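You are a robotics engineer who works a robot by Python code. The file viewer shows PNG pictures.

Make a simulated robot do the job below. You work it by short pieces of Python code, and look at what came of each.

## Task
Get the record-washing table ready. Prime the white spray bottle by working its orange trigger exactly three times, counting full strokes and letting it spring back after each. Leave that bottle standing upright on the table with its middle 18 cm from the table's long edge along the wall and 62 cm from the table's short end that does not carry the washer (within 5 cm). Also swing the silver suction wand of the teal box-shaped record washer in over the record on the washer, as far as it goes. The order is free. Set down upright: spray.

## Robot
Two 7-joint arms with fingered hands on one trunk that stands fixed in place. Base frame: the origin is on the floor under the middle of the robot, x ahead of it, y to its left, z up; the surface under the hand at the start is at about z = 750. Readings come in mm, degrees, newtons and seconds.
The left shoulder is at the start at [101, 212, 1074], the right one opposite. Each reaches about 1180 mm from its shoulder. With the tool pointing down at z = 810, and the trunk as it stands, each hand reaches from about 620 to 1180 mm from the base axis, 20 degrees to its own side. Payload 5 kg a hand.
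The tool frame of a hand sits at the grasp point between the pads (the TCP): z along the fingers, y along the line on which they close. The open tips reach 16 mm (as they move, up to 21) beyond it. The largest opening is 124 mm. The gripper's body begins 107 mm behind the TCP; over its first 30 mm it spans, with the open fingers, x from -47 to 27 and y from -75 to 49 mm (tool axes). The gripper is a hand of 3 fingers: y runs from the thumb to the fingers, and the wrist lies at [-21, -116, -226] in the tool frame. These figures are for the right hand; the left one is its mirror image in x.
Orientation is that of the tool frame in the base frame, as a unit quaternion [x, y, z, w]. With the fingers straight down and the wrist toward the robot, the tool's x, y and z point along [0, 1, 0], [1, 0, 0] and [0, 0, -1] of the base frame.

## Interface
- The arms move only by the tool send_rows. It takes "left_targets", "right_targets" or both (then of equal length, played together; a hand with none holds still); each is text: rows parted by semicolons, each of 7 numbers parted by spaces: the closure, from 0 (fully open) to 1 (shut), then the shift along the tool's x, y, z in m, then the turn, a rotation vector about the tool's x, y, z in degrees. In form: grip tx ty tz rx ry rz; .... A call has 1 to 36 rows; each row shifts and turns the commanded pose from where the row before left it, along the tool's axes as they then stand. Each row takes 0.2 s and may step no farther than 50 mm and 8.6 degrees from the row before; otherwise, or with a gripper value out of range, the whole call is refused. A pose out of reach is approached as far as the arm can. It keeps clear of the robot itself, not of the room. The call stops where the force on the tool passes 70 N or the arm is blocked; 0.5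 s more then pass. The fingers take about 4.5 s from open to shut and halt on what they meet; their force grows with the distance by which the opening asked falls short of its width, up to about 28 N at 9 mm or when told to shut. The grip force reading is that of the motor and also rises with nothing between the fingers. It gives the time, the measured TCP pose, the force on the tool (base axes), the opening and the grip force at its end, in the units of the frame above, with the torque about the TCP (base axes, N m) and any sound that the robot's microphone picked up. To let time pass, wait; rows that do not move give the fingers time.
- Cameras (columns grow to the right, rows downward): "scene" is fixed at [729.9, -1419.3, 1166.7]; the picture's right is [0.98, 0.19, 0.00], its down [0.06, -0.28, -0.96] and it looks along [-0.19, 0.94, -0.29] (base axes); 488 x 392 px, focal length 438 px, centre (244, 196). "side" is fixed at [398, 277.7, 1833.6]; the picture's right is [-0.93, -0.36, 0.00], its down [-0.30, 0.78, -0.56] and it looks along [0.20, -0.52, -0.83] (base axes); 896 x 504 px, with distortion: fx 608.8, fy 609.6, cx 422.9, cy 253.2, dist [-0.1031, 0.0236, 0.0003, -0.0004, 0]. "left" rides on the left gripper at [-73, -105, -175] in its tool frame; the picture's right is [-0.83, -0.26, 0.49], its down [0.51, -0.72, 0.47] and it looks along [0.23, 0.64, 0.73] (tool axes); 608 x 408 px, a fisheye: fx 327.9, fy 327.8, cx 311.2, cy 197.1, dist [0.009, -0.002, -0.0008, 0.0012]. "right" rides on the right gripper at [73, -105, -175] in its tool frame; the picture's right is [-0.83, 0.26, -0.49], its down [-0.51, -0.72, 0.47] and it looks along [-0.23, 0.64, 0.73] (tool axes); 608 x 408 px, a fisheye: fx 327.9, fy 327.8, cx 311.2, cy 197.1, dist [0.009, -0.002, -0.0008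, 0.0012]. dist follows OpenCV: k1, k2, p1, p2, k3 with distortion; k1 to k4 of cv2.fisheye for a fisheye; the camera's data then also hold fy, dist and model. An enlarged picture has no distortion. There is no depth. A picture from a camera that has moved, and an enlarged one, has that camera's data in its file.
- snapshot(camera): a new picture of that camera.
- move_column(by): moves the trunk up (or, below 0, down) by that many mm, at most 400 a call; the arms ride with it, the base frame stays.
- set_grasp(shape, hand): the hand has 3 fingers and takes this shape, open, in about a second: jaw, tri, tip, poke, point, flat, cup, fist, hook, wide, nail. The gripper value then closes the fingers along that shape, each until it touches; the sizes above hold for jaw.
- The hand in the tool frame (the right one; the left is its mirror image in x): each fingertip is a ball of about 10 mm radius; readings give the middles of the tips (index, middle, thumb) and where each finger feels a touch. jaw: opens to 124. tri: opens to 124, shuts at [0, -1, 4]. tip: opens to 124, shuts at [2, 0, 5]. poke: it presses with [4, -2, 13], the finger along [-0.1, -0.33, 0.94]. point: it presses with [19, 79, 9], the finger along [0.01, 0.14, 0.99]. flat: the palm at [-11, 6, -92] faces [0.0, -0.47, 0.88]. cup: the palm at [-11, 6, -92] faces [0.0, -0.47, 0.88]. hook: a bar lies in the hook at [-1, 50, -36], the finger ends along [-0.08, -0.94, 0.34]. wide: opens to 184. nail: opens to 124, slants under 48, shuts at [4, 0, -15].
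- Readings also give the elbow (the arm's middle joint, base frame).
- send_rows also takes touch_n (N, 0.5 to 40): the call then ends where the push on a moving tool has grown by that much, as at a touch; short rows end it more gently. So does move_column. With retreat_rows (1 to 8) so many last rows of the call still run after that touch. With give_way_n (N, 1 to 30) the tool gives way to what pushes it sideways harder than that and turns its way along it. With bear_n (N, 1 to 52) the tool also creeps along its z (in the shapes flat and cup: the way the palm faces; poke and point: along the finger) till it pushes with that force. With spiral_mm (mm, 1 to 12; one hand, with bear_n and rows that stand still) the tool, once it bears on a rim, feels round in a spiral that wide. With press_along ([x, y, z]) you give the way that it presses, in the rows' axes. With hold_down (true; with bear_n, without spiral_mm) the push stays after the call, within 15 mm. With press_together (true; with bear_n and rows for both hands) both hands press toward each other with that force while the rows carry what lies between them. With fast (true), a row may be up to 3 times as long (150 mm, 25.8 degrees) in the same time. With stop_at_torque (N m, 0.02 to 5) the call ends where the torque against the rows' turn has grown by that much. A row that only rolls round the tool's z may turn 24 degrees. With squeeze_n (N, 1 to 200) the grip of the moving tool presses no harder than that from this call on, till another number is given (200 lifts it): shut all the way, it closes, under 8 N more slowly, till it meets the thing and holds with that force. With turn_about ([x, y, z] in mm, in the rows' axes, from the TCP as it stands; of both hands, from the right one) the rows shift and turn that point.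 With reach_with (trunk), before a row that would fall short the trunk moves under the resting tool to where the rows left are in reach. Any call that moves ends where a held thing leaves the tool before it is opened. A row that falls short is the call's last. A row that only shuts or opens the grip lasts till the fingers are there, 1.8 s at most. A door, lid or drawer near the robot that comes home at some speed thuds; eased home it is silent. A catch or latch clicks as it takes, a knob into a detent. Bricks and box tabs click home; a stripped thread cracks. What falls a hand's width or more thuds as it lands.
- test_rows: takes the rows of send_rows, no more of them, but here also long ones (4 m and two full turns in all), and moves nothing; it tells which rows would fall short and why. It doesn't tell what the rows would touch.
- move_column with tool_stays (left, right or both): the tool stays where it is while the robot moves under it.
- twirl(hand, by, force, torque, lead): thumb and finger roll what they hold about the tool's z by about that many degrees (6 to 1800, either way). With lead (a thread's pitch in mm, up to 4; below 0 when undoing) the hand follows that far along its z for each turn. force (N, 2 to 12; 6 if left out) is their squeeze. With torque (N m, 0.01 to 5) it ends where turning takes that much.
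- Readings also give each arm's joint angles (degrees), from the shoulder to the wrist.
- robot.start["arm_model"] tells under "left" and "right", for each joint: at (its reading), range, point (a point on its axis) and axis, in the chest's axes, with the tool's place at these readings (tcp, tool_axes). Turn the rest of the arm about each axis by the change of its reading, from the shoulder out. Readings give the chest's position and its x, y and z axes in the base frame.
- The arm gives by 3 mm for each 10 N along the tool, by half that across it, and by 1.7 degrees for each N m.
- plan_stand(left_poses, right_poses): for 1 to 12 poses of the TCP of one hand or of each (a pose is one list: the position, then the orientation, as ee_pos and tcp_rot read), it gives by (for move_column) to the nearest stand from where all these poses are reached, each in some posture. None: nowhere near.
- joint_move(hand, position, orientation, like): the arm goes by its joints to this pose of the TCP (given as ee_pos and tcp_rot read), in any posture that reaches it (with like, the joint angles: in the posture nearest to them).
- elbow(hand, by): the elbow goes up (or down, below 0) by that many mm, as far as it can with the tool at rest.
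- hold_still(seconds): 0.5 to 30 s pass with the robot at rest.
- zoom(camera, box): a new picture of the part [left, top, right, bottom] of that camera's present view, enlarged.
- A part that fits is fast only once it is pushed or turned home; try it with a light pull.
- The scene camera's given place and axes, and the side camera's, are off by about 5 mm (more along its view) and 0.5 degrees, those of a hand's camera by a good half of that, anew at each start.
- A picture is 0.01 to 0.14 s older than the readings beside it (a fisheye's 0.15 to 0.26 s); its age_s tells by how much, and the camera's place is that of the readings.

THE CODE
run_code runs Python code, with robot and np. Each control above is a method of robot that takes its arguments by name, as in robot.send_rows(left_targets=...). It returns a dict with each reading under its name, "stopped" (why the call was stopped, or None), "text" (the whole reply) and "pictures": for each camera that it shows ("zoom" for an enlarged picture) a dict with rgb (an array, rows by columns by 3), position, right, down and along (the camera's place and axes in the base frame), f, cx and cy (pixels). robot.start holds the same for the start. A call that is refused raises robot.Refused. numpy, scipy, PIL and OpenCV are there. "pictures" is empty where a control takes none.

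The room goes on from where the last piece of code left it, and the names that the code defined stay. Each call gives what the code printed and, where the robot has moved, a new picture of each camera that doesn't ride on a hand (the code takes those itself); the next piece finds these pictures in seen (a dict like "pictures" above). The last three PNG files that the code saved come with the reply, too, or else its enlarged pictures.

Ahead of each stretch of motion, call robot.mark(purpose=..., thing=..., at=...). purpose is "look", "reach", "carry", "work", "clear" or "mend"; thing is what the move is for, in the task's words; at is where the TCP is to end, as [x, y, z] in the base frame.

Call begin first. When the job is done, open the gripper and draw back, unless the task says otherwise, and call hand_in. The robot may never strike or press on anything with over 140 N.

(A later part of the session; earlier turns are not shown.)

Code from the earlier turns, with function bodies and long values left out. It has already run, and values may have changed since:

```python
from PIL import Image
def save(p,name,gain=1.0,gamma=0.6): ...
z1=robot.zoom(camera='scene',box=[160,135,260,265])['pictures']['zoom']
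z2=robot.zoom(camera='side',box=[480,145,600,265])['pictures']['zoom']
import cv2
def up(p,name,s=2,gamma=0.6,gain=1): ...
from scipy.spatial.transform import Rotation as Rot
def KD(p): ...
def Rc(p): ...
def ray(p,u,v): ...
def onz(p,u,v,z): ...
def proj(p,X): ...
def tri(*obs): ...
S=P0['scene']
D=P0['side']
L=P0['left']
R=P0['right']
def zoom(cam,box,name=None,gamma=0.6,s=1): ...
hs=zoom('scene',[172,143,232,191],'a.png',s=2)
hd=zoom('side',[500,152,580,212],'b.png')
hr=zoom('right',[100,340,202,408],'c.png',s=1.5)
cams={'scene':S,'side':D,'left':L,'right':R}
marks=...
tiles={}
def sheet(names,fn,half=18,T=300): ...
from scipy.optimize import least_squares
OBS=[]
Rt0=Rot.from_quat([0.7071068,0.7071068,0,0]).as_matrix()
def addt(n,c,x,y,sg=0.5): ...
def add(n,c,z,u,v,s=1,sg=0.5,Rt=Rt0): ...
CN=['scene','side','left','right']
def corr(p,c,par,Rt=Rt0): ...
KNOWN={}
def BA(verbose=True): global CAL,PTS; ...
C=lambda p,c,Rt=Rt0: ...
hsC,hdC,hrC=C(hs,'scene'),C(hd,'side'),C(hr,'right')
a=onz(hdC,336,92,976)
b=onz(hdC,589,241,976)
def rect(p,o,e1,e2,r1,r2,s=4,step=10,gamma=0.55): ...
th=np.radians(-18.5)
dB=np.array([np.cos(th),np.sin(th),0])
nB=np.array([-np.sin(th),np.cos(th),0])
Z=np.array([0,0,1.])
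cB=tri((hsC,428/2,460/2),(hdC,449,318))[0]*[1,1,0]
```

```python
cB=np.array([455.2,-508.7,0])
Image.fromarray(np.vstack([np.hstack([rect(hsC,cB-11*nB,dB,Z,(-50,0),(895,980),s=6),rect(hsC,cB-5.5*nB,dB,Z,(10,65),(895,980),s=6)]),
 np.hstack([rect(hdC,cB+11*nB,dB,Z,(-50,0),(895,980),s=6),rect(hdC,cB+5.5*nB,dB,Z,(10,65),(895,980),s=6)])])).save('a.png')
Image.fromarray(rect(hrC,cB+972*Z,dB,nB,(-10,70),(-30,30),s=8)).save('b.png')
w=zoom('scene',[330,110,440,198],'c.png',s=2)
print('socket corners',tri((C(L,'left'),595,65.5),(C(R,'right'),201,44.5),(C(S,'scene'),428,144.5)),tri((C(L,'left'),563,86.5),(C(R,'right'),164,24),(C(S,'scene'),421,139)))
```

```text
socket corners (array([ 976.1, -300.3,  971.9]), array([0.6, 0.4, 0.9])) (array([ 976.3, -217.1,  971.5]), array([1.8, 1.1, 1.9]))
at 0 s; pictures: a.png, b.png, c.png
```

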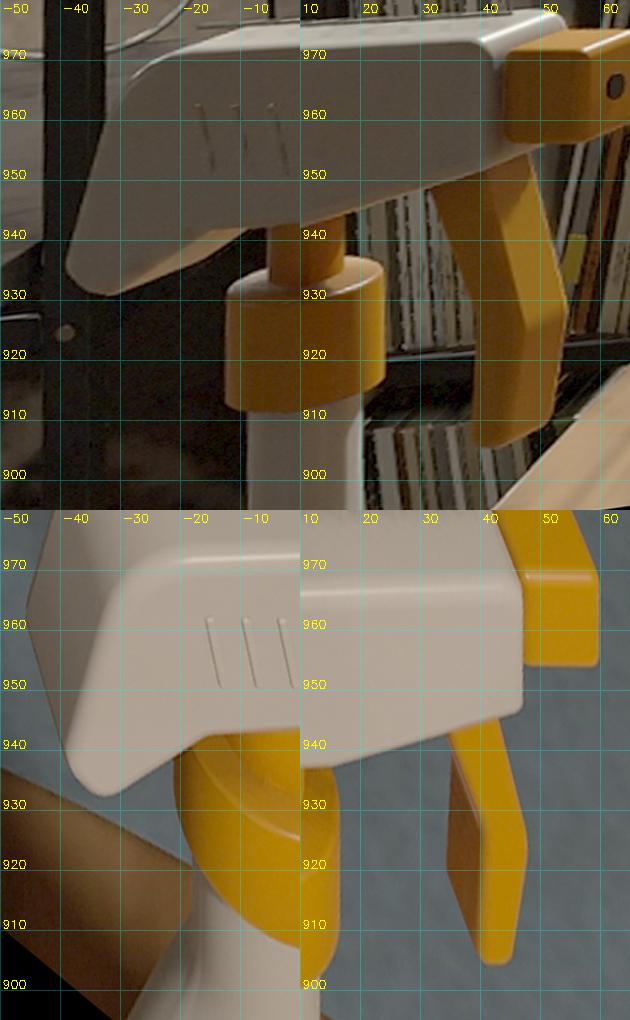

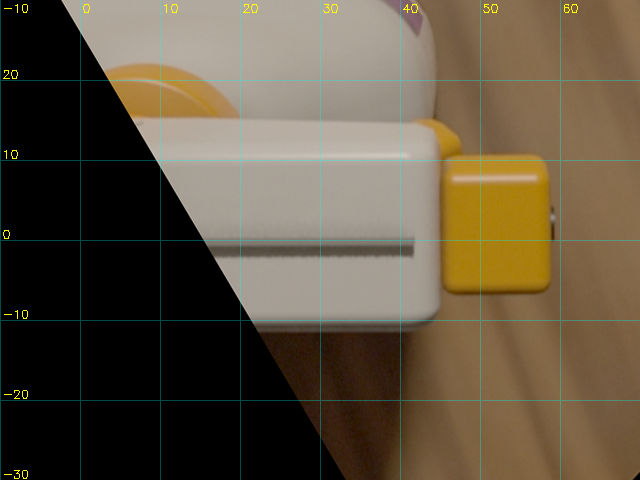

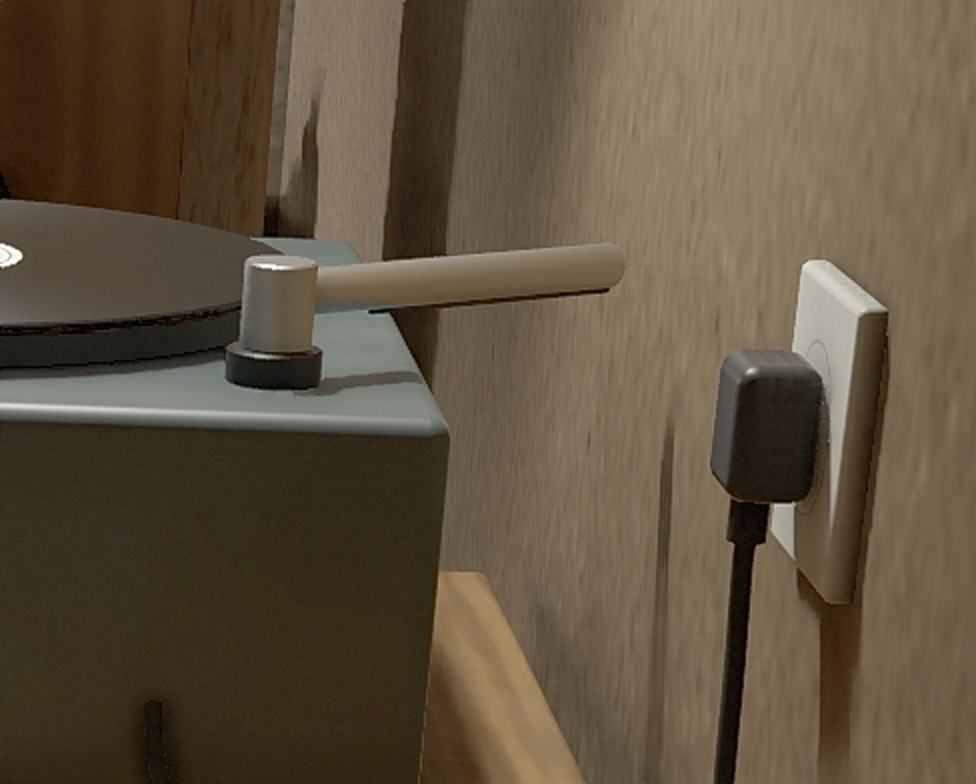

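```python
cB=np.array([455.6,-507.6,0])
CMD={'left':[np.array(robot.start['left_ee_pos'],float),Rt0.copy(),0.0],'right':[np.array(robot.start['right_ee_pos'],float),Rt0.copy(),0.0]}
def to_rows(hand,poses,start=None):
    p,Rm,g=start or CMD[hand];rows=[]
    for (q,Rq,gq) in poses:
        t=Rm.T@(q-p)/1000; rv=np.degrees(Rot.from_matrix(Rm.T@Rq).as_rotvec())
        rows.append(f"{gq:.4f} {t[0]:.6f} {t[1]:.6f} {t[2]:.6f} {rv[0]:.4f} {rv[1]:.4f} {rv[2]:.4f}");p,Rm=q,Rq
    return '; '.join(rows)
def seg(a,b,ctrl=(),v=35,w=7,n=None,ease=True,rot=(0,1)):
    pts=[np.array(a[0],float)]+[np.array(c,float) for c in ctrl]+[np.array(b[0],float)]
    def bz(s):
        q=pts
        while len(q)>1: q=[(1-s)*q[i]+s*q[i+1] for i in range(len(q)-1)]
        return q[0]
    rv=Rot.from_matrix(a[1].T@b[1]).as_rotvec()
    for m in ([n] if n else range(1,80)):
        t=np.arange(m+1)/m; s=t-0.6*np.sin(2*np.pi*t)/(2*np.pi) if ease else t
        sr=np.clip((s-rot[0])/(rot[1]-rot[0]),0,1)
        P=np.array([bz(x) for x in s])
        if n or (np.linalg.norm(np.diff(P,axis=0),axis=1).max()<=v and np.degrees(np.linalg.norm(rv))*np.diff(sr).max()<=w): break
    return [(P[i],a[1]@Rot.from_rotvec(rv*sr[i]).as_matrix(),a[2]+(b[2]-a[2])*t[i]) for i in range(1,m+1)]
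def go(hand,poses,show=True,**kw):
    global LAST
    r=robot.send_rows(**{hand+'_targets':to_rows(hand,poses)},**kw);LAST=r
    CMD[hand]=list(poses[-1])
    if r['stopped']: CMD[hand]=[np.array(r[hand+'_ee_pos'],float),Rot.from_quat(r[hand+'_tcp_rot']).as_matrix(),poses[-1][2]]
    if show:
        other='left' if hand=='right' else 'right'
        print('\n'.join(l for l in r['text'].split('\n') if not l.startswith(other)))
        print('err',np.array(r[hand+'_ee_pos'])-poses[-1][0],np.degrees((Rot.from_quat(r[hand+'_tcp_rot'])*Rot.from_matrix(poses[-1][1]).inv()).as_rotvec()))
    return r
def test(hand,poses):
    print(robot.test_rows(**{hand+'_targets':to_rows(hand,poses)})['text'])
def frame(y,z):
    y=np.array(y,float)/np.linalg.norm(y);z=np.array(z,float);z=z-y*(y@z);z/=np.linalg.norm(z);return np.c_[np.cross(y,z),y,z]
B=lambda u,n,z: cB+u*dB+n*nB+z*Z
Tt,Ft=B(-46.1,0,947.5),B(56.5,0,916)
def Rtrig(a):
    y=(Ft-Tt)/np.linalg.norm(Ft-Tt);dp=np.cross(nB,y);a=np.radians(a)
    return frame(y,np.sin(a)*nB+np.cos(a)*dp)
RT=Rtrig(52);print(np.round(RT,2).tolist())
pT=(Tt+Ft)/2-RT@[4,0,8]
RG1=frame(nB,-Z);RG2=frame(-nB,-Z)
for RG in (RG1,RG2):
    test('right',[(pT-60*RT[:,2],RT,0),(pT,RT,0),(pT-70*RT[:,2],RT,0),(B(3,0,1030),RG,0),(B(3,0,962),RG,0),(B(3,0,1020),RG,0),(np.array([580,-330,1020.]),RG,0),(np.array([781,-330,1020.]),RG,0),(np.array([781,-330,962.]),RG,0)])
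```

```text
[[0.41, 0.91, 0.08], [0.51, -0.3, 0.8], [0.75, -0.29, -0.59]]
every row is in reach
right fingertips at the last pose, as now bent (base frame): [[796.0, -261.0, 959.0], [820.0, -268.0, 958.0], [759.0, -399.0, 961.0]]
every row is in reach
right fingertips at the last pose, as now bent (base frame): [[768.0, -401.0, 959.0], [744.0, -394.0, 958.0], [805.0, -263.0, 961.0]]
at 0 s; pictures: scene, side
```

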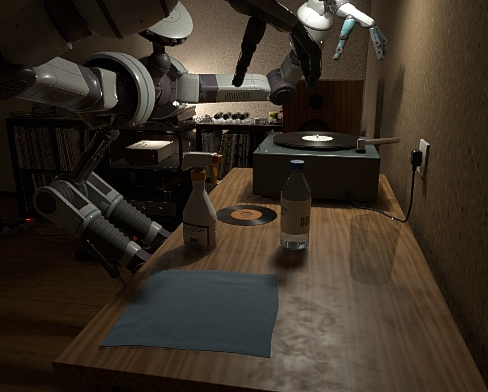

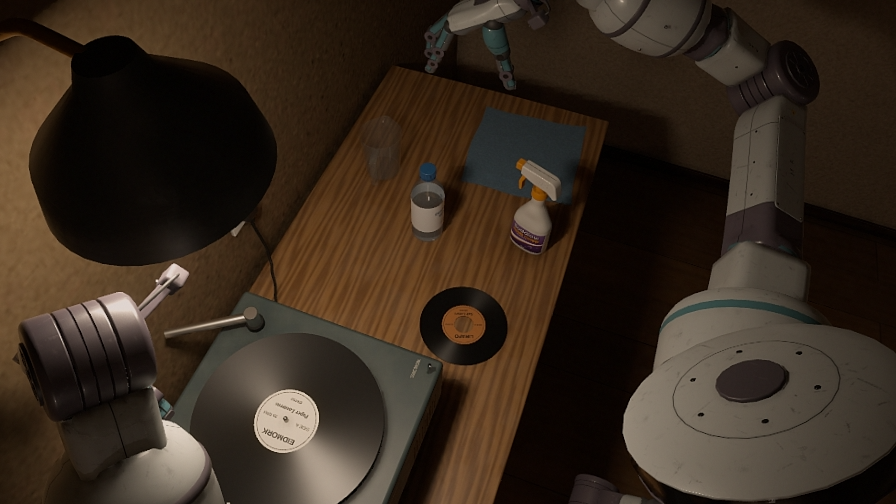

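```python
robot.mark(purpose='reach',thing='orange trigger of the white spray bottle',at=[round(float(x),1) for x in pT])
r=robot.set_grasp(shape='tip',hand='right');print(r['right_fingertips'],r['right_opening'],r['right_ee_pos'])
pre=(pT-50*RT[:,2],RT,0.12)
ps=seg(CMD['right'],pre,ctrl=[pT-150*RT[:,2]+[25,0,0]],v=32,w=7);print(len(ps))
r=go('right',ps)
pr=robot.snapshot(camera='right')['pictures']['right'];up(pr,'a.png')
```

```text
[[0.9, 67.2, 3.6], [-13.0, -3.8, -50.8], [-0.3, -72.9, 1.7]] 119.0 [624.3, -548.3, 1127.3]
14
time_s: 4.1
right_ee_pos: [455.7, -559.2, 963.5]
right_tcp_rot: [0.758, 0.468, 0.275, -0.362]
right_force: [-0.6, 0.4, -0.8]
right_moment: [0.01, -0.01, 0.0]
right_opening: 110.0
right_grip_force: 0.1
right_shape: tip
right_fingertips: [[0.5, 65.0, 4.0], [-12.9, -4.0, -56.5], [0.7, -66.3, 2.6]]
right_joint angles: [17.8, 50.8, 63.9, 115.4, 100.2, -98.2, 47.3]
right_elbow: [28.6, -602.7, 806.4]
right joints allow a turn about the tool's z of: [90.0, -140.0]
trunk travel left (down, up): [-263.0, 301.0]
chest position: [84.7, -0.3, 1086.9]
chest axes: [[0.8013, 0.0, -0.5983], [0.0, 1.0, 0.0], [0.5983, 0.0, 0.8013]]
err [ 1.4 -1.2  0.6] [ 0.1 -0.2  0.2]
at 4 s; pictures: scene, side, a.png
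```

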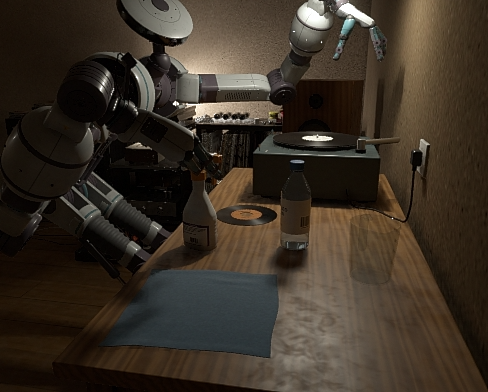

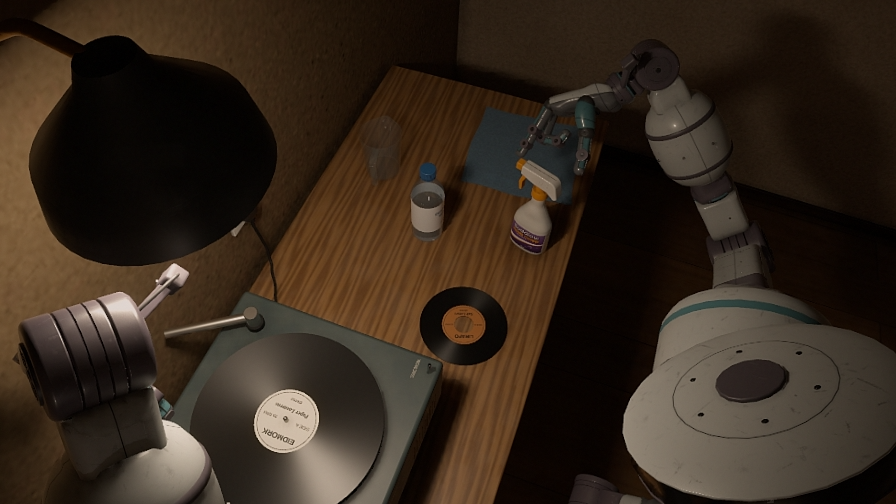

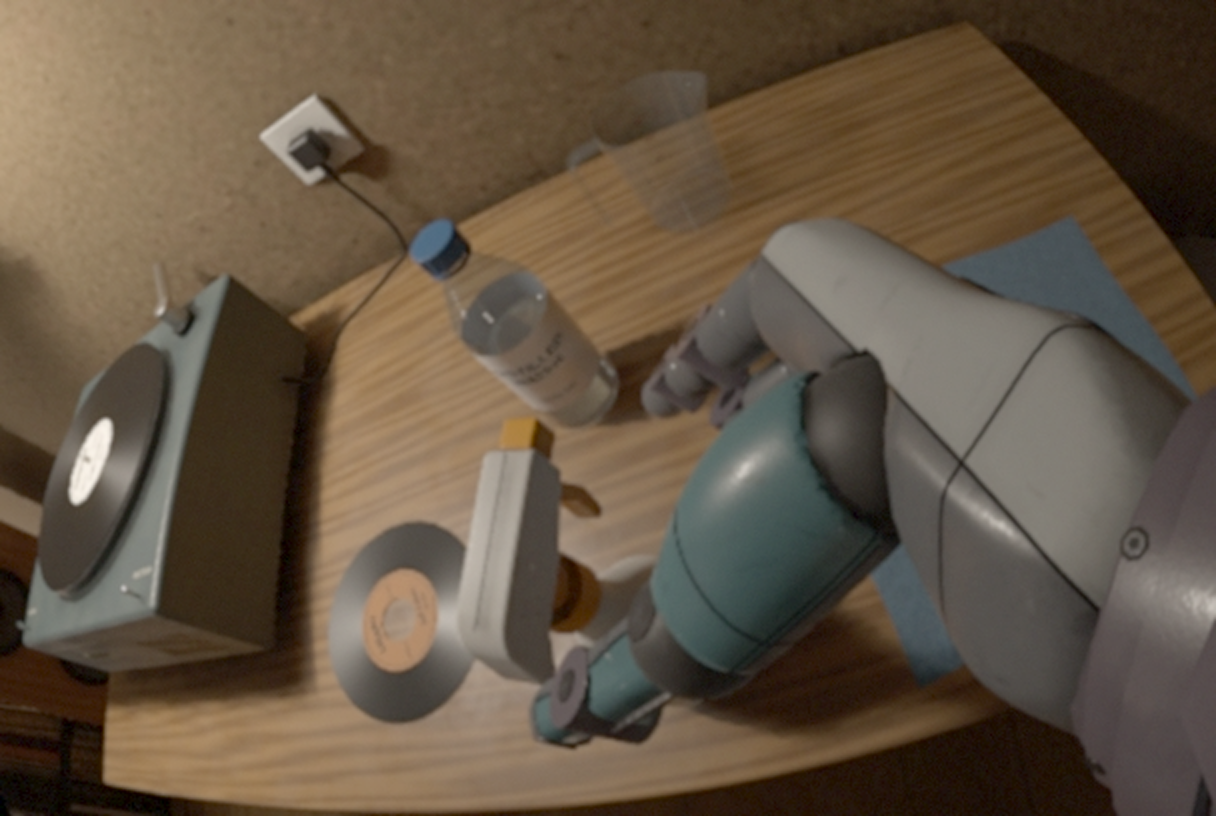

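```python
def tips(r,hand='right'):
    return np.array(r[hand+'_ee_pos'])+Rot.from_quat(r[hand+'_tcp_rot']).apply(np.array(r[hand+'_fingertips']))
def Rof(r,hand='right'): return Rot.from_quat(r[hand+'_tcp_rot']).as_matrix()
def model_lines():
    hp=[(45,973),(-22,973),(-31,963),(-39,936),(-32,931),(-17,941),(10,943),(45,953),(45,973)]
    tp=[(42,948),(47.5,926),(45.3,905),(39.5,905),(40,926),(34,948)]
    ls=[[B(u,n,z) for u,z in hp] for n in(-12,12)]+[[B(u,n,z) for u,z in tp] for n in(-5.5,5.5)]
    return ls
def overlay(p,r,hand='right',s=1,lines=None,gamma=0.5):
    im=cv2.resize((np.clip(p['rgb']/255.,0,1)**gamma*255).astype(np.uint8),None,fx=s,fy=s,interpolation=cv2.INTER_CUBIC)
    for l in (model_lines() if lines is None else lines):
        cv2.polylines(im,[np.round((proj(p,l)+.5)*s-.5).astype(np.int32)],False,(0,255,0),1)
    for t in tips(r,hand):
        uv=proj(p,t)[0]*s;rad=10*p['f']/((t-p['position'])@p['along'])*s
        cv2.circle(im,tuple(int(x) for x in uv),int(abs(rad)),(255,0,0),1)
    return im
r1=r
q1=zoom('right',[200,180,400,390]);q2=zoom('side',[495,120,615,205]);q3=zoom('scene',[165,135,240,195])
Image.fromarray(overlay(C(q1,'right',Rof(r)),r,s=1.6)).save('a.png')
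Image.fromarray(overlay(C(q2,'side'),r,s=1.4)).save('b.png')
Image.fromarray(overlay(C(q3,'scene'),r,s=2,gamma=0.4)).save('c.png')
```

```text
at 4 s; pictures: a.png, b.png, c.png
```

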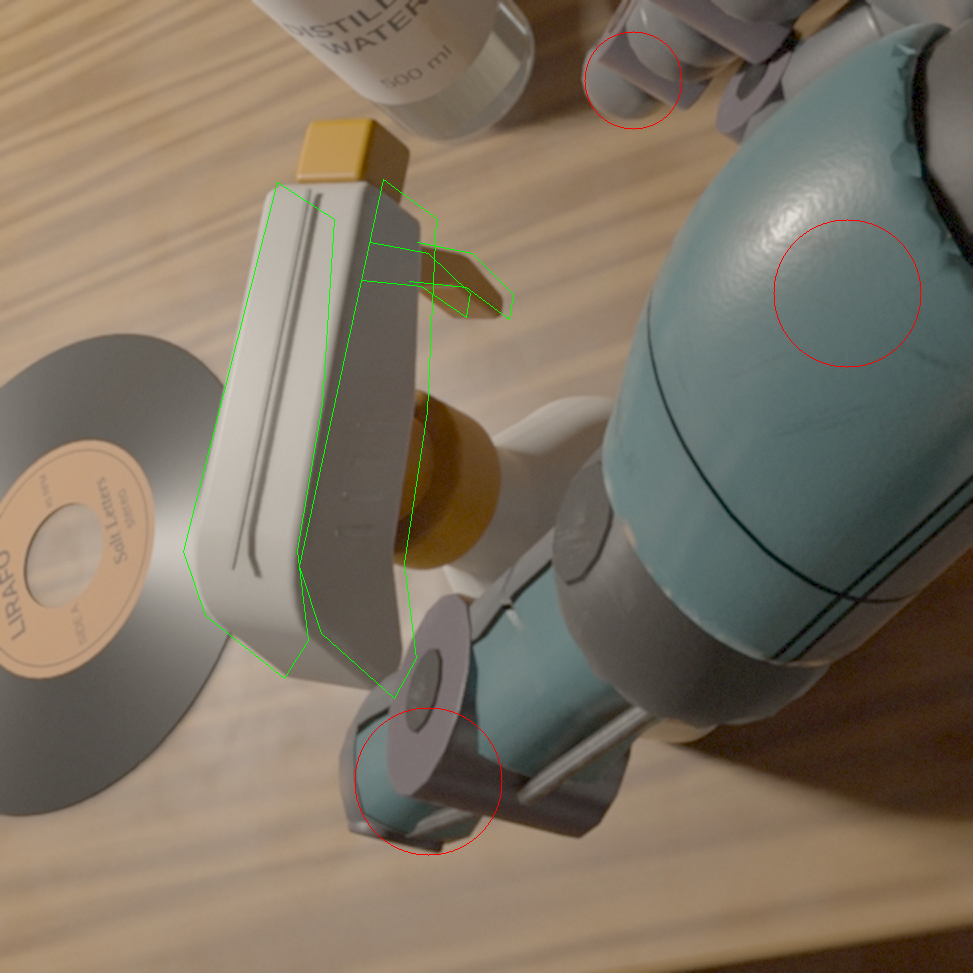

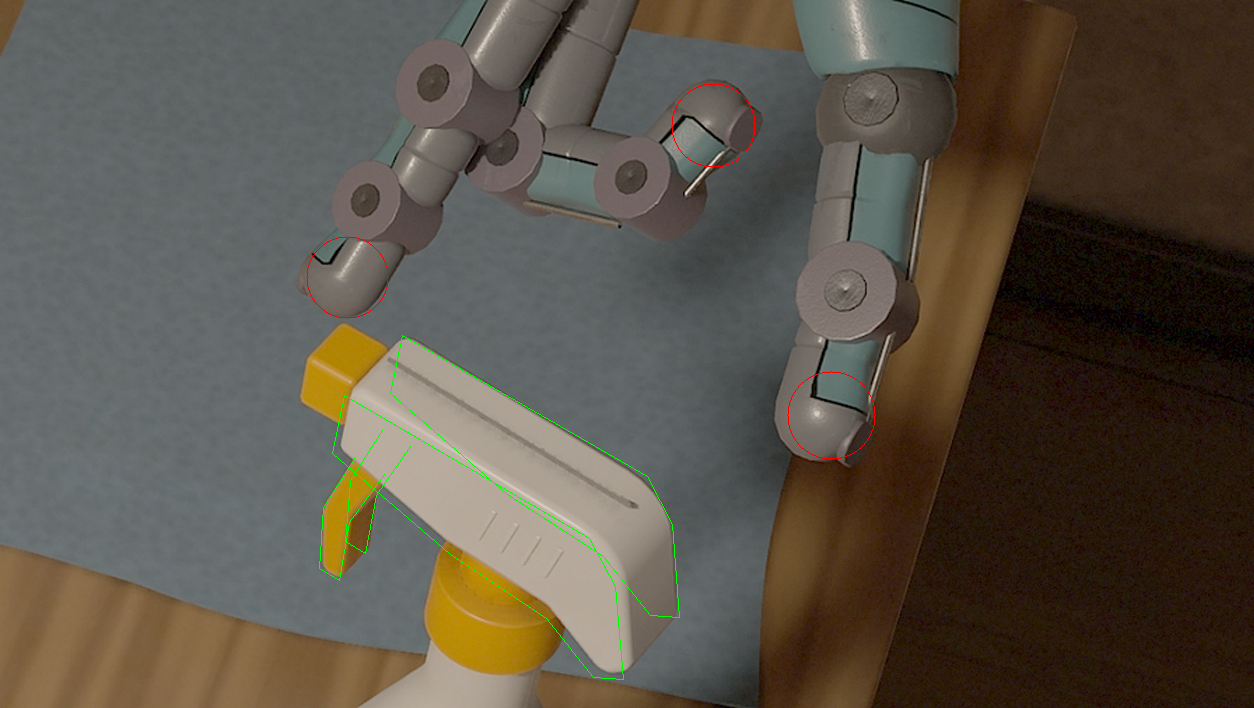

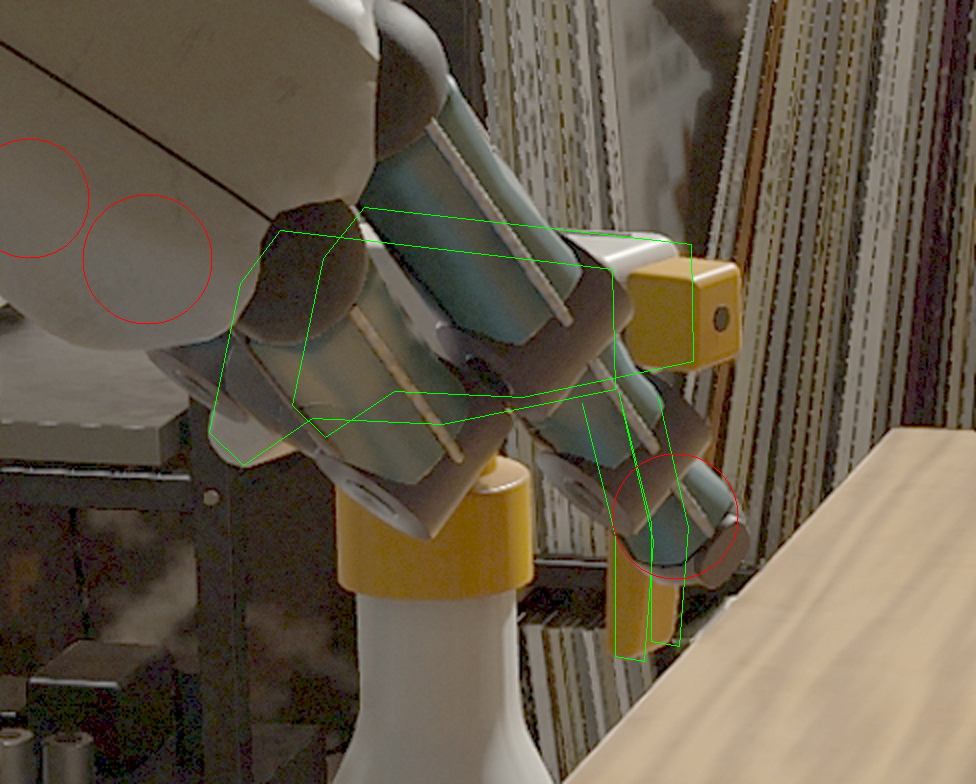

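```python
Tt,Ft=B(-47,0,948.5),B(56,0,916)
pT=(Tt+Ft)/2-RT@[0.6,-0.6,5]-np.array([1.0,-0.9,0.3])
ps=seg(CMD['right'],(pT,RT,0.12),n=5)
ps=[(p,Rm,g) for (p,Rm,_),g in zip(ps,[0.12,0.12,0.15,0.18,0.21])]
r=go('right',ps)
def inB(X): 
    X=np.atleast_2d(X)-cB; return np.c_[X@dB,X@nB,X[:,2]]
def look3(r,ov=True):
    print('tips(u,n,z)',inB(tips(r)).round(1).tolist())
    q1=zoom('right',[220,180,420,390]);q2=zoom('side',[500,152,580,212]);q3=zoom('scene',[172,143,232,191])
    Image.fromarray(overlay(C(q1,'right',Rof(r)),r,s=1.3)).save('a.png')
    Image.fromarray(overlay(C(q2,'side'),r,s=1.2)).save('b.png')
    Image.fromarray(overlay(C(q3,'scene'),r,s=1.6,gamma=0.4)).save('c.png')
    return q1,q2,q3
Q=look3(r)
```

```text
time_s: 5.6
right_ee_pos: [461.4, -513.5, 935.4]
right_tcp_rot: [0.758, 0.468, 0.274, -0.362]
right_force: [0.0, 0.3, 1.5]
right_moment: [0.01, 0.05, 0.04]
right_opening: 95.5
right_grip_force: 0.1
right_shape: tip
right_fingertips: [[0.7, 53.0, 6.8], [-12.4, -3.8, -58.8], [1.1, -52.9, 3.9]]
right_touch: [[-0.8, 44.2, 7.0], -, [0.7, -43.2, 4.2]]
right_joint angles: [16.8, 47.3, 60.8, 121.5, 97.7, -95.0, 49.5]
right_elbow: [12.0, -584.4, 785.5]
right joints allow a turn about the tool's z of: [110.0, -160.0]
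trunk travel left (down, up): [-263.0, 301.0]
chest position: [84.8, -0.3, 1086.9]
chest axes: [[0.8012, 0.0, -0.5984], [0.0, 1.0, 0.0], [0.5984, 0.0, 0.8012]]
err [ 2.6 -0.9  1.1] [ 0.1 -0.1  0.2]
tips(u,n,z) [[57.0, 2.2, 916.4], [11.7, -57.7, 961.7], [-43.7, -0.2, 949.4]]
at 6 s; pictures: scene, side, a.png, b.png, c.png
```

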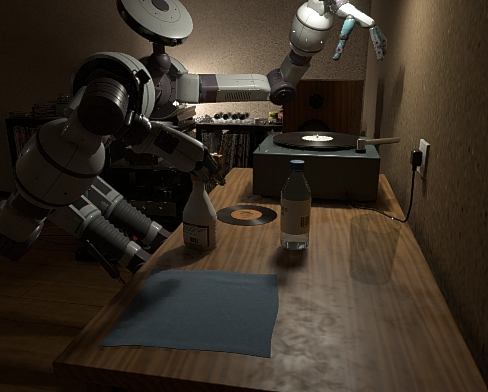

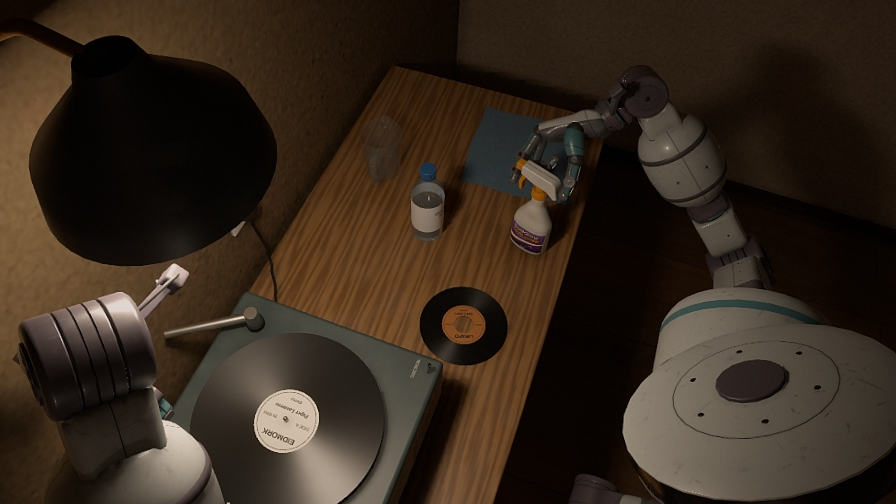

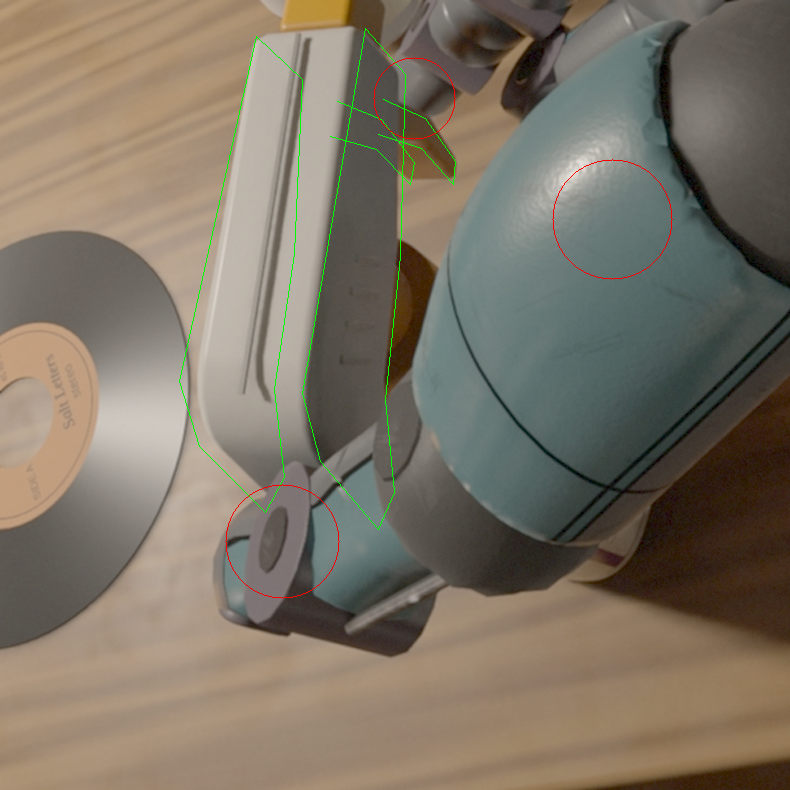

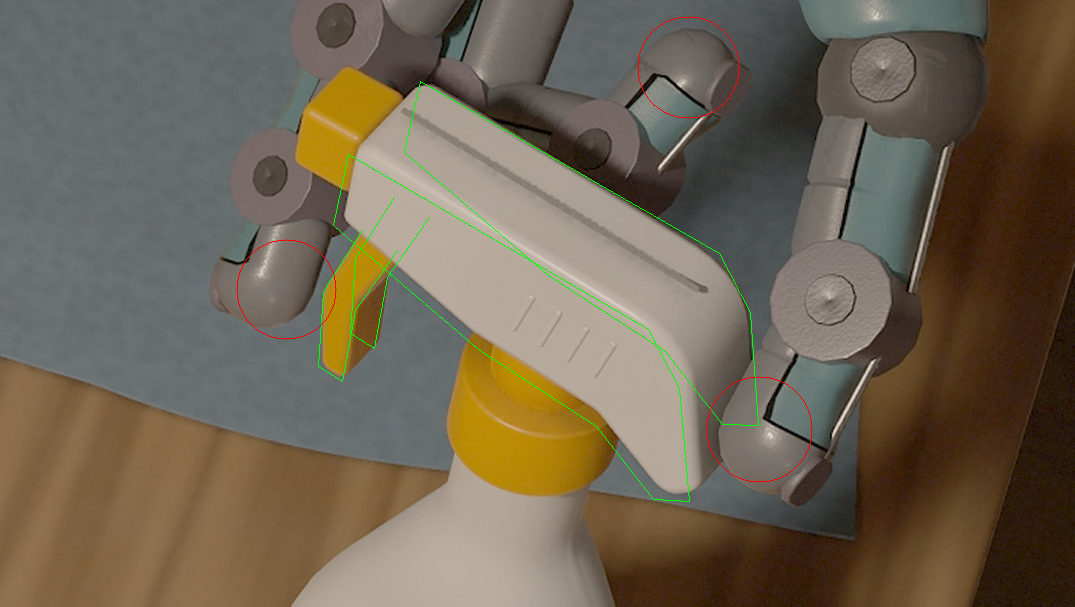

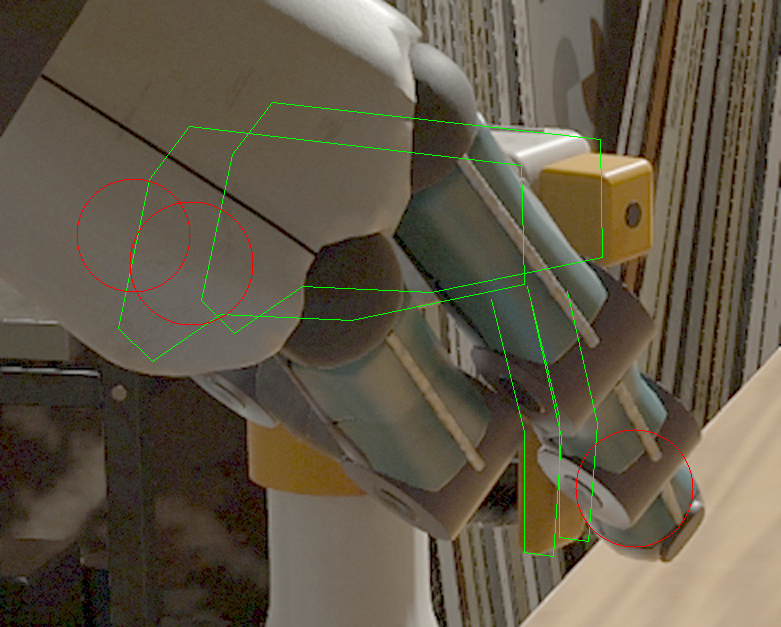

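```python
r=robot.snapshot(camera='right');print(r['text']);print(r.keys())
if 'right_ee_pos' not in r: r=LAST
Q=look3(r)
```

```text
taken
dict_keys(['stopped', 'text', 'taken', 'pictures'])
tips(u,n,z) [[57.0, 2.2, 916.4], [11.7, -57.7, 961.7], [-43.7, -0.2, 949.4]]
at 6 s; pictures: a.png, b.png, c.png
```

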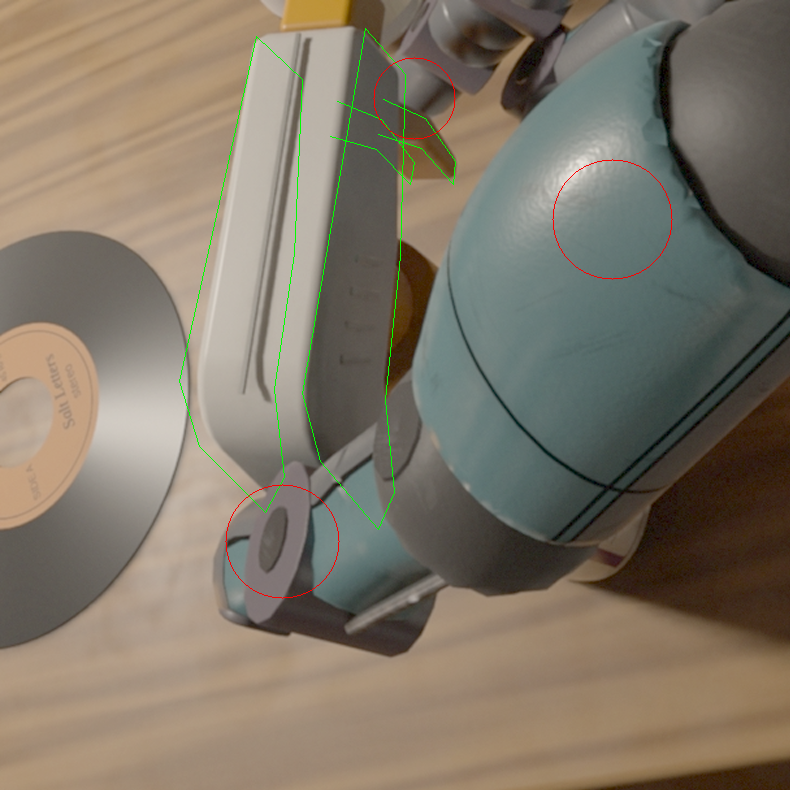

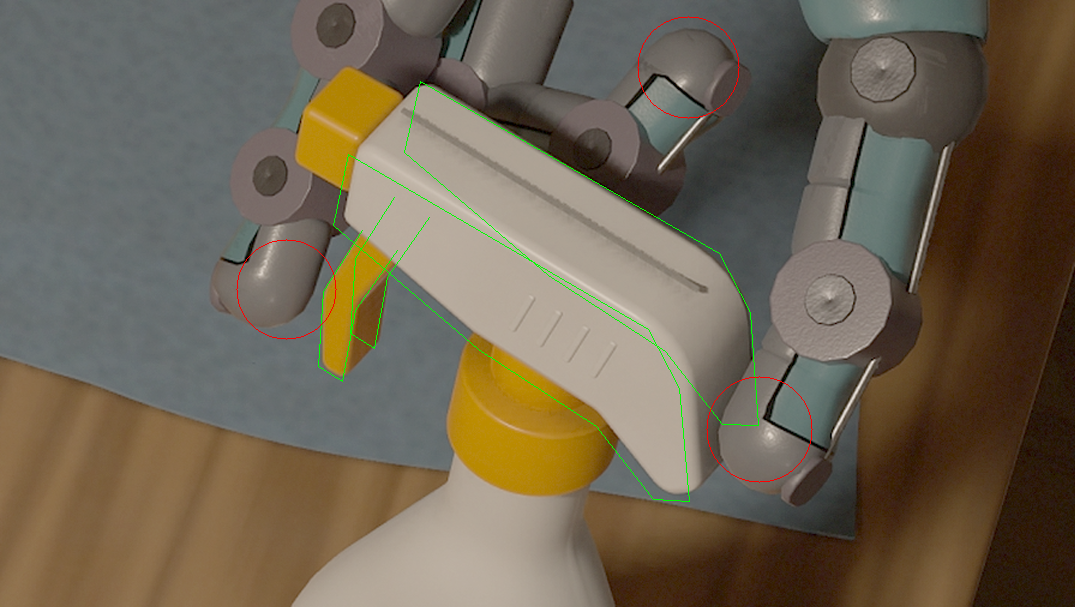

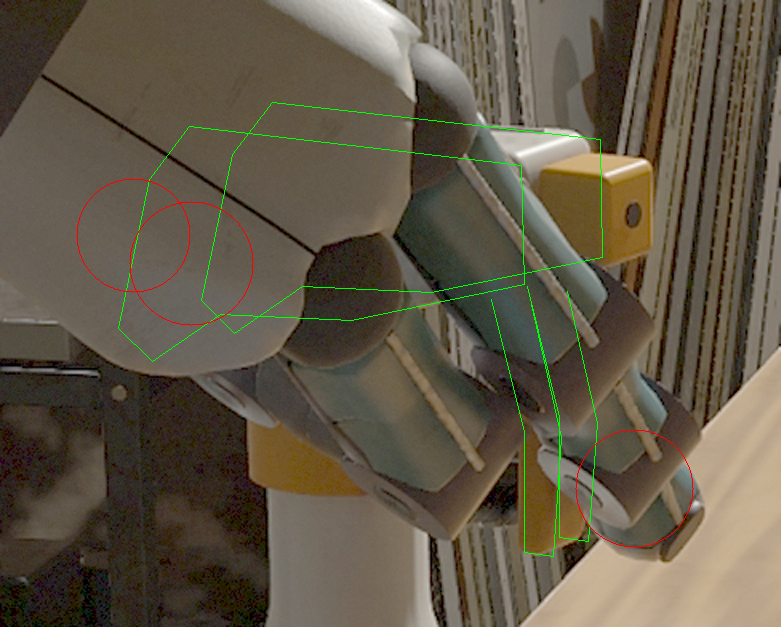

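```python
def brief(r,hand='right'):
    print(r['time_s'],r['stopped'],{k[len(hand)+1:]:v for k,v in r.items() if k.startswith(hand+'_') and k[len(hand)+1:] in('ee_pos','force','moment','opening','grip_force','fingertips','touch')},[l for l in r['text'].split('\n') if 'sound' in l or 'heard' in l])
r=robot.hold_still(seconds=0.5);brief(r);Q=look3(r)
```

```text
6.1 None {'ee_pos': [461.5, -513.8, 935.3], 'force': [0.6, -0.1, 0.1], 'moment': [0.01, 0.02, 0.01], 'opening': 96.9, 'grip_force': 0.0, 'fingertips': [[-0.3, 57.9, 5.5], [-12.8, -3.8, -57.1], [0.9, -61.1, 3.0]]} []
tips(u,n,z) [[61.8, 0.3, 914.9], [11.4, -57.0, 960.2], [-51.2, -1.3, 952.2]]
at 6 s; pictures: scene, side, a.png, b.png, c.png
```

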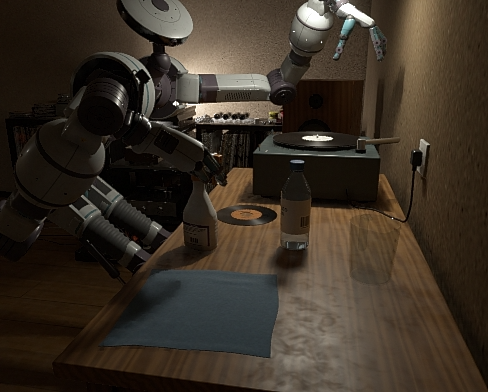

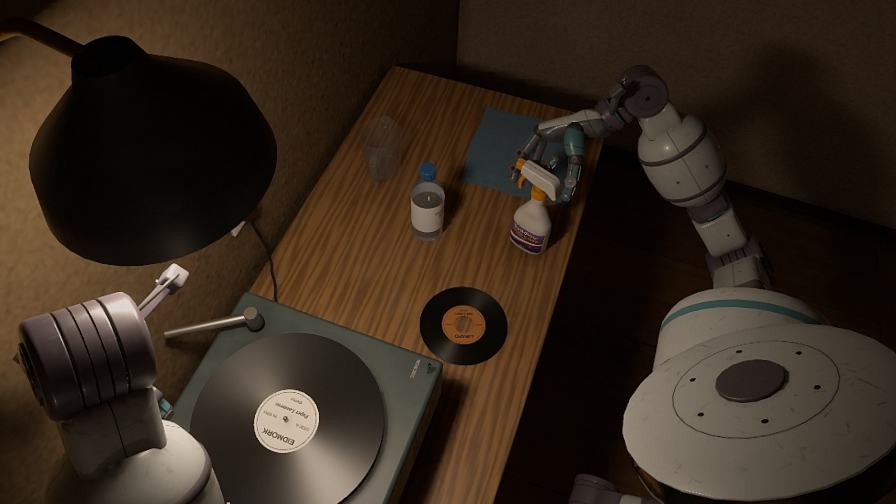

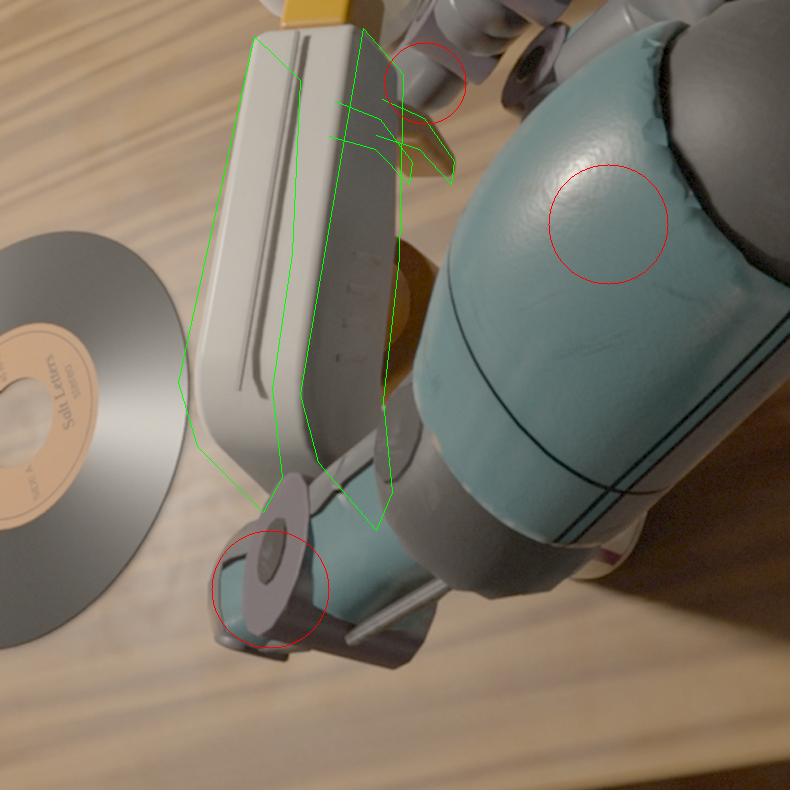

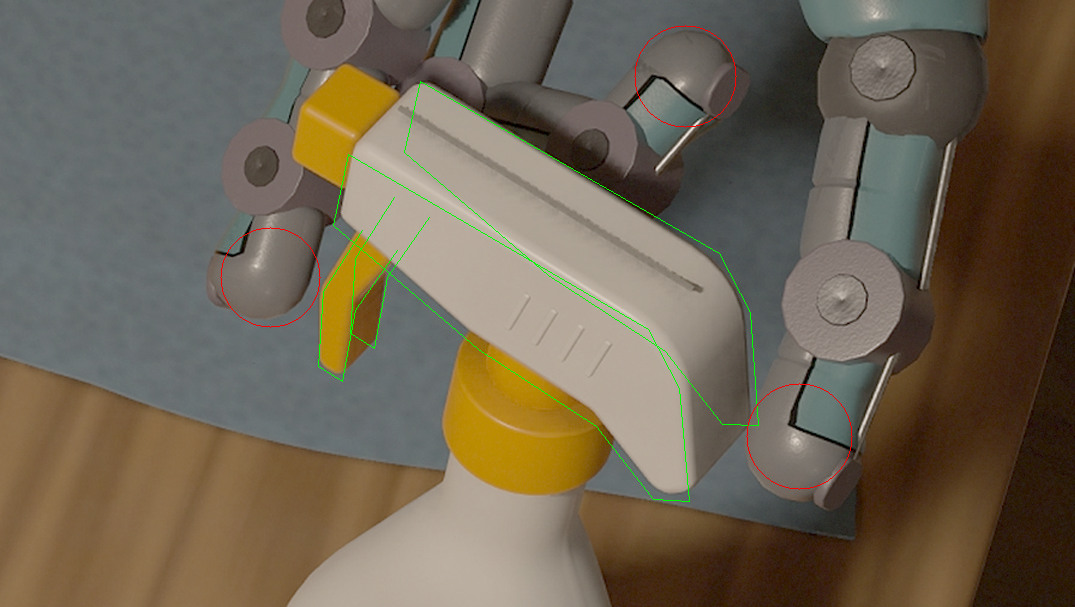

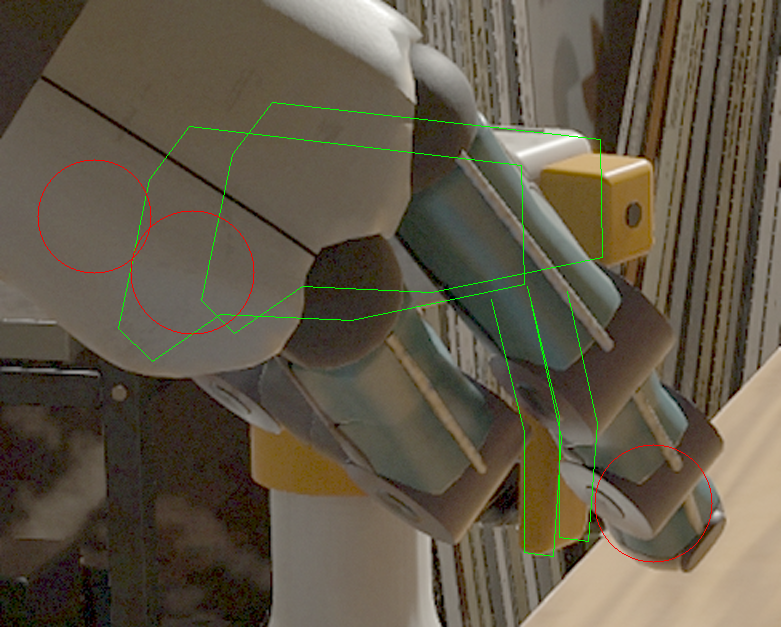

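```python
T0,F0=B(-44.2,0,949.5),B(57,0,916.4)
def stroke_pose(s,opening):
    F=F0-s*dB-0.09*s*Z
    a0=np.arctan2((F0-T0)[2],(F0-T0)@dB);a1=np.arctan2((F-T0)[2],(F-T0)@dB)
    dR=Rot.from_rotvec(-nB*(a1-a0)).as_matrix()
    m0=(T0+F0)/2;m=(T0+F)/2
    return (m+dR@(pT-m0),dR@RT,1-opening/124)
print(stroke_pose(14,70)[1][:,1]*100,(F0-14*dB-1.26*Z-T0)/np.linalg.norm(F0-14*dB-1.26*Z-T0)*100)
robot.mark(purpose='work',thing='orange trigger of the white spray bottle',at=[round(float(x),1) for x in stroke_pose(14,70)[0]])
ps=[stroke_pose(s,o) for s,o in [(0,92),(0,87),(3,83),(6,79),(9,75),(12,71),(12,71),(12,71)]]
r=go('right',ps,show=False);brief(r);Q=look3(r)
```

```text
[ 88.8 -29.7 -35. ] [ 88.2 -29.5 -36.7]
8.4 None {'ee_pos': [454.2, -511.5, 934.1], 'force': [0.9, 0.1, 1.0], 'moment': [-0.05, -0.18, 0.01], 'opening': 76.1, 'grip_force': 11.7, 'fingertips': [[-0.4, 46.5, 5.5], [-13.3, -2.6, -68.9], [-1.0, -50.2, 2.4]], 'touch': [[-0.5, 40.7, 5.4], None, [0.1, -41.8, 3.2]]} ['heard: click']
tips(u,n,z) [[42.4, 0.0, 914.8], [8.4, -66.7, 964.9], [-48.1, -2.9, 949.1]]
at 8 s; pictures: scene, side, a.png, b.png, c.png
```

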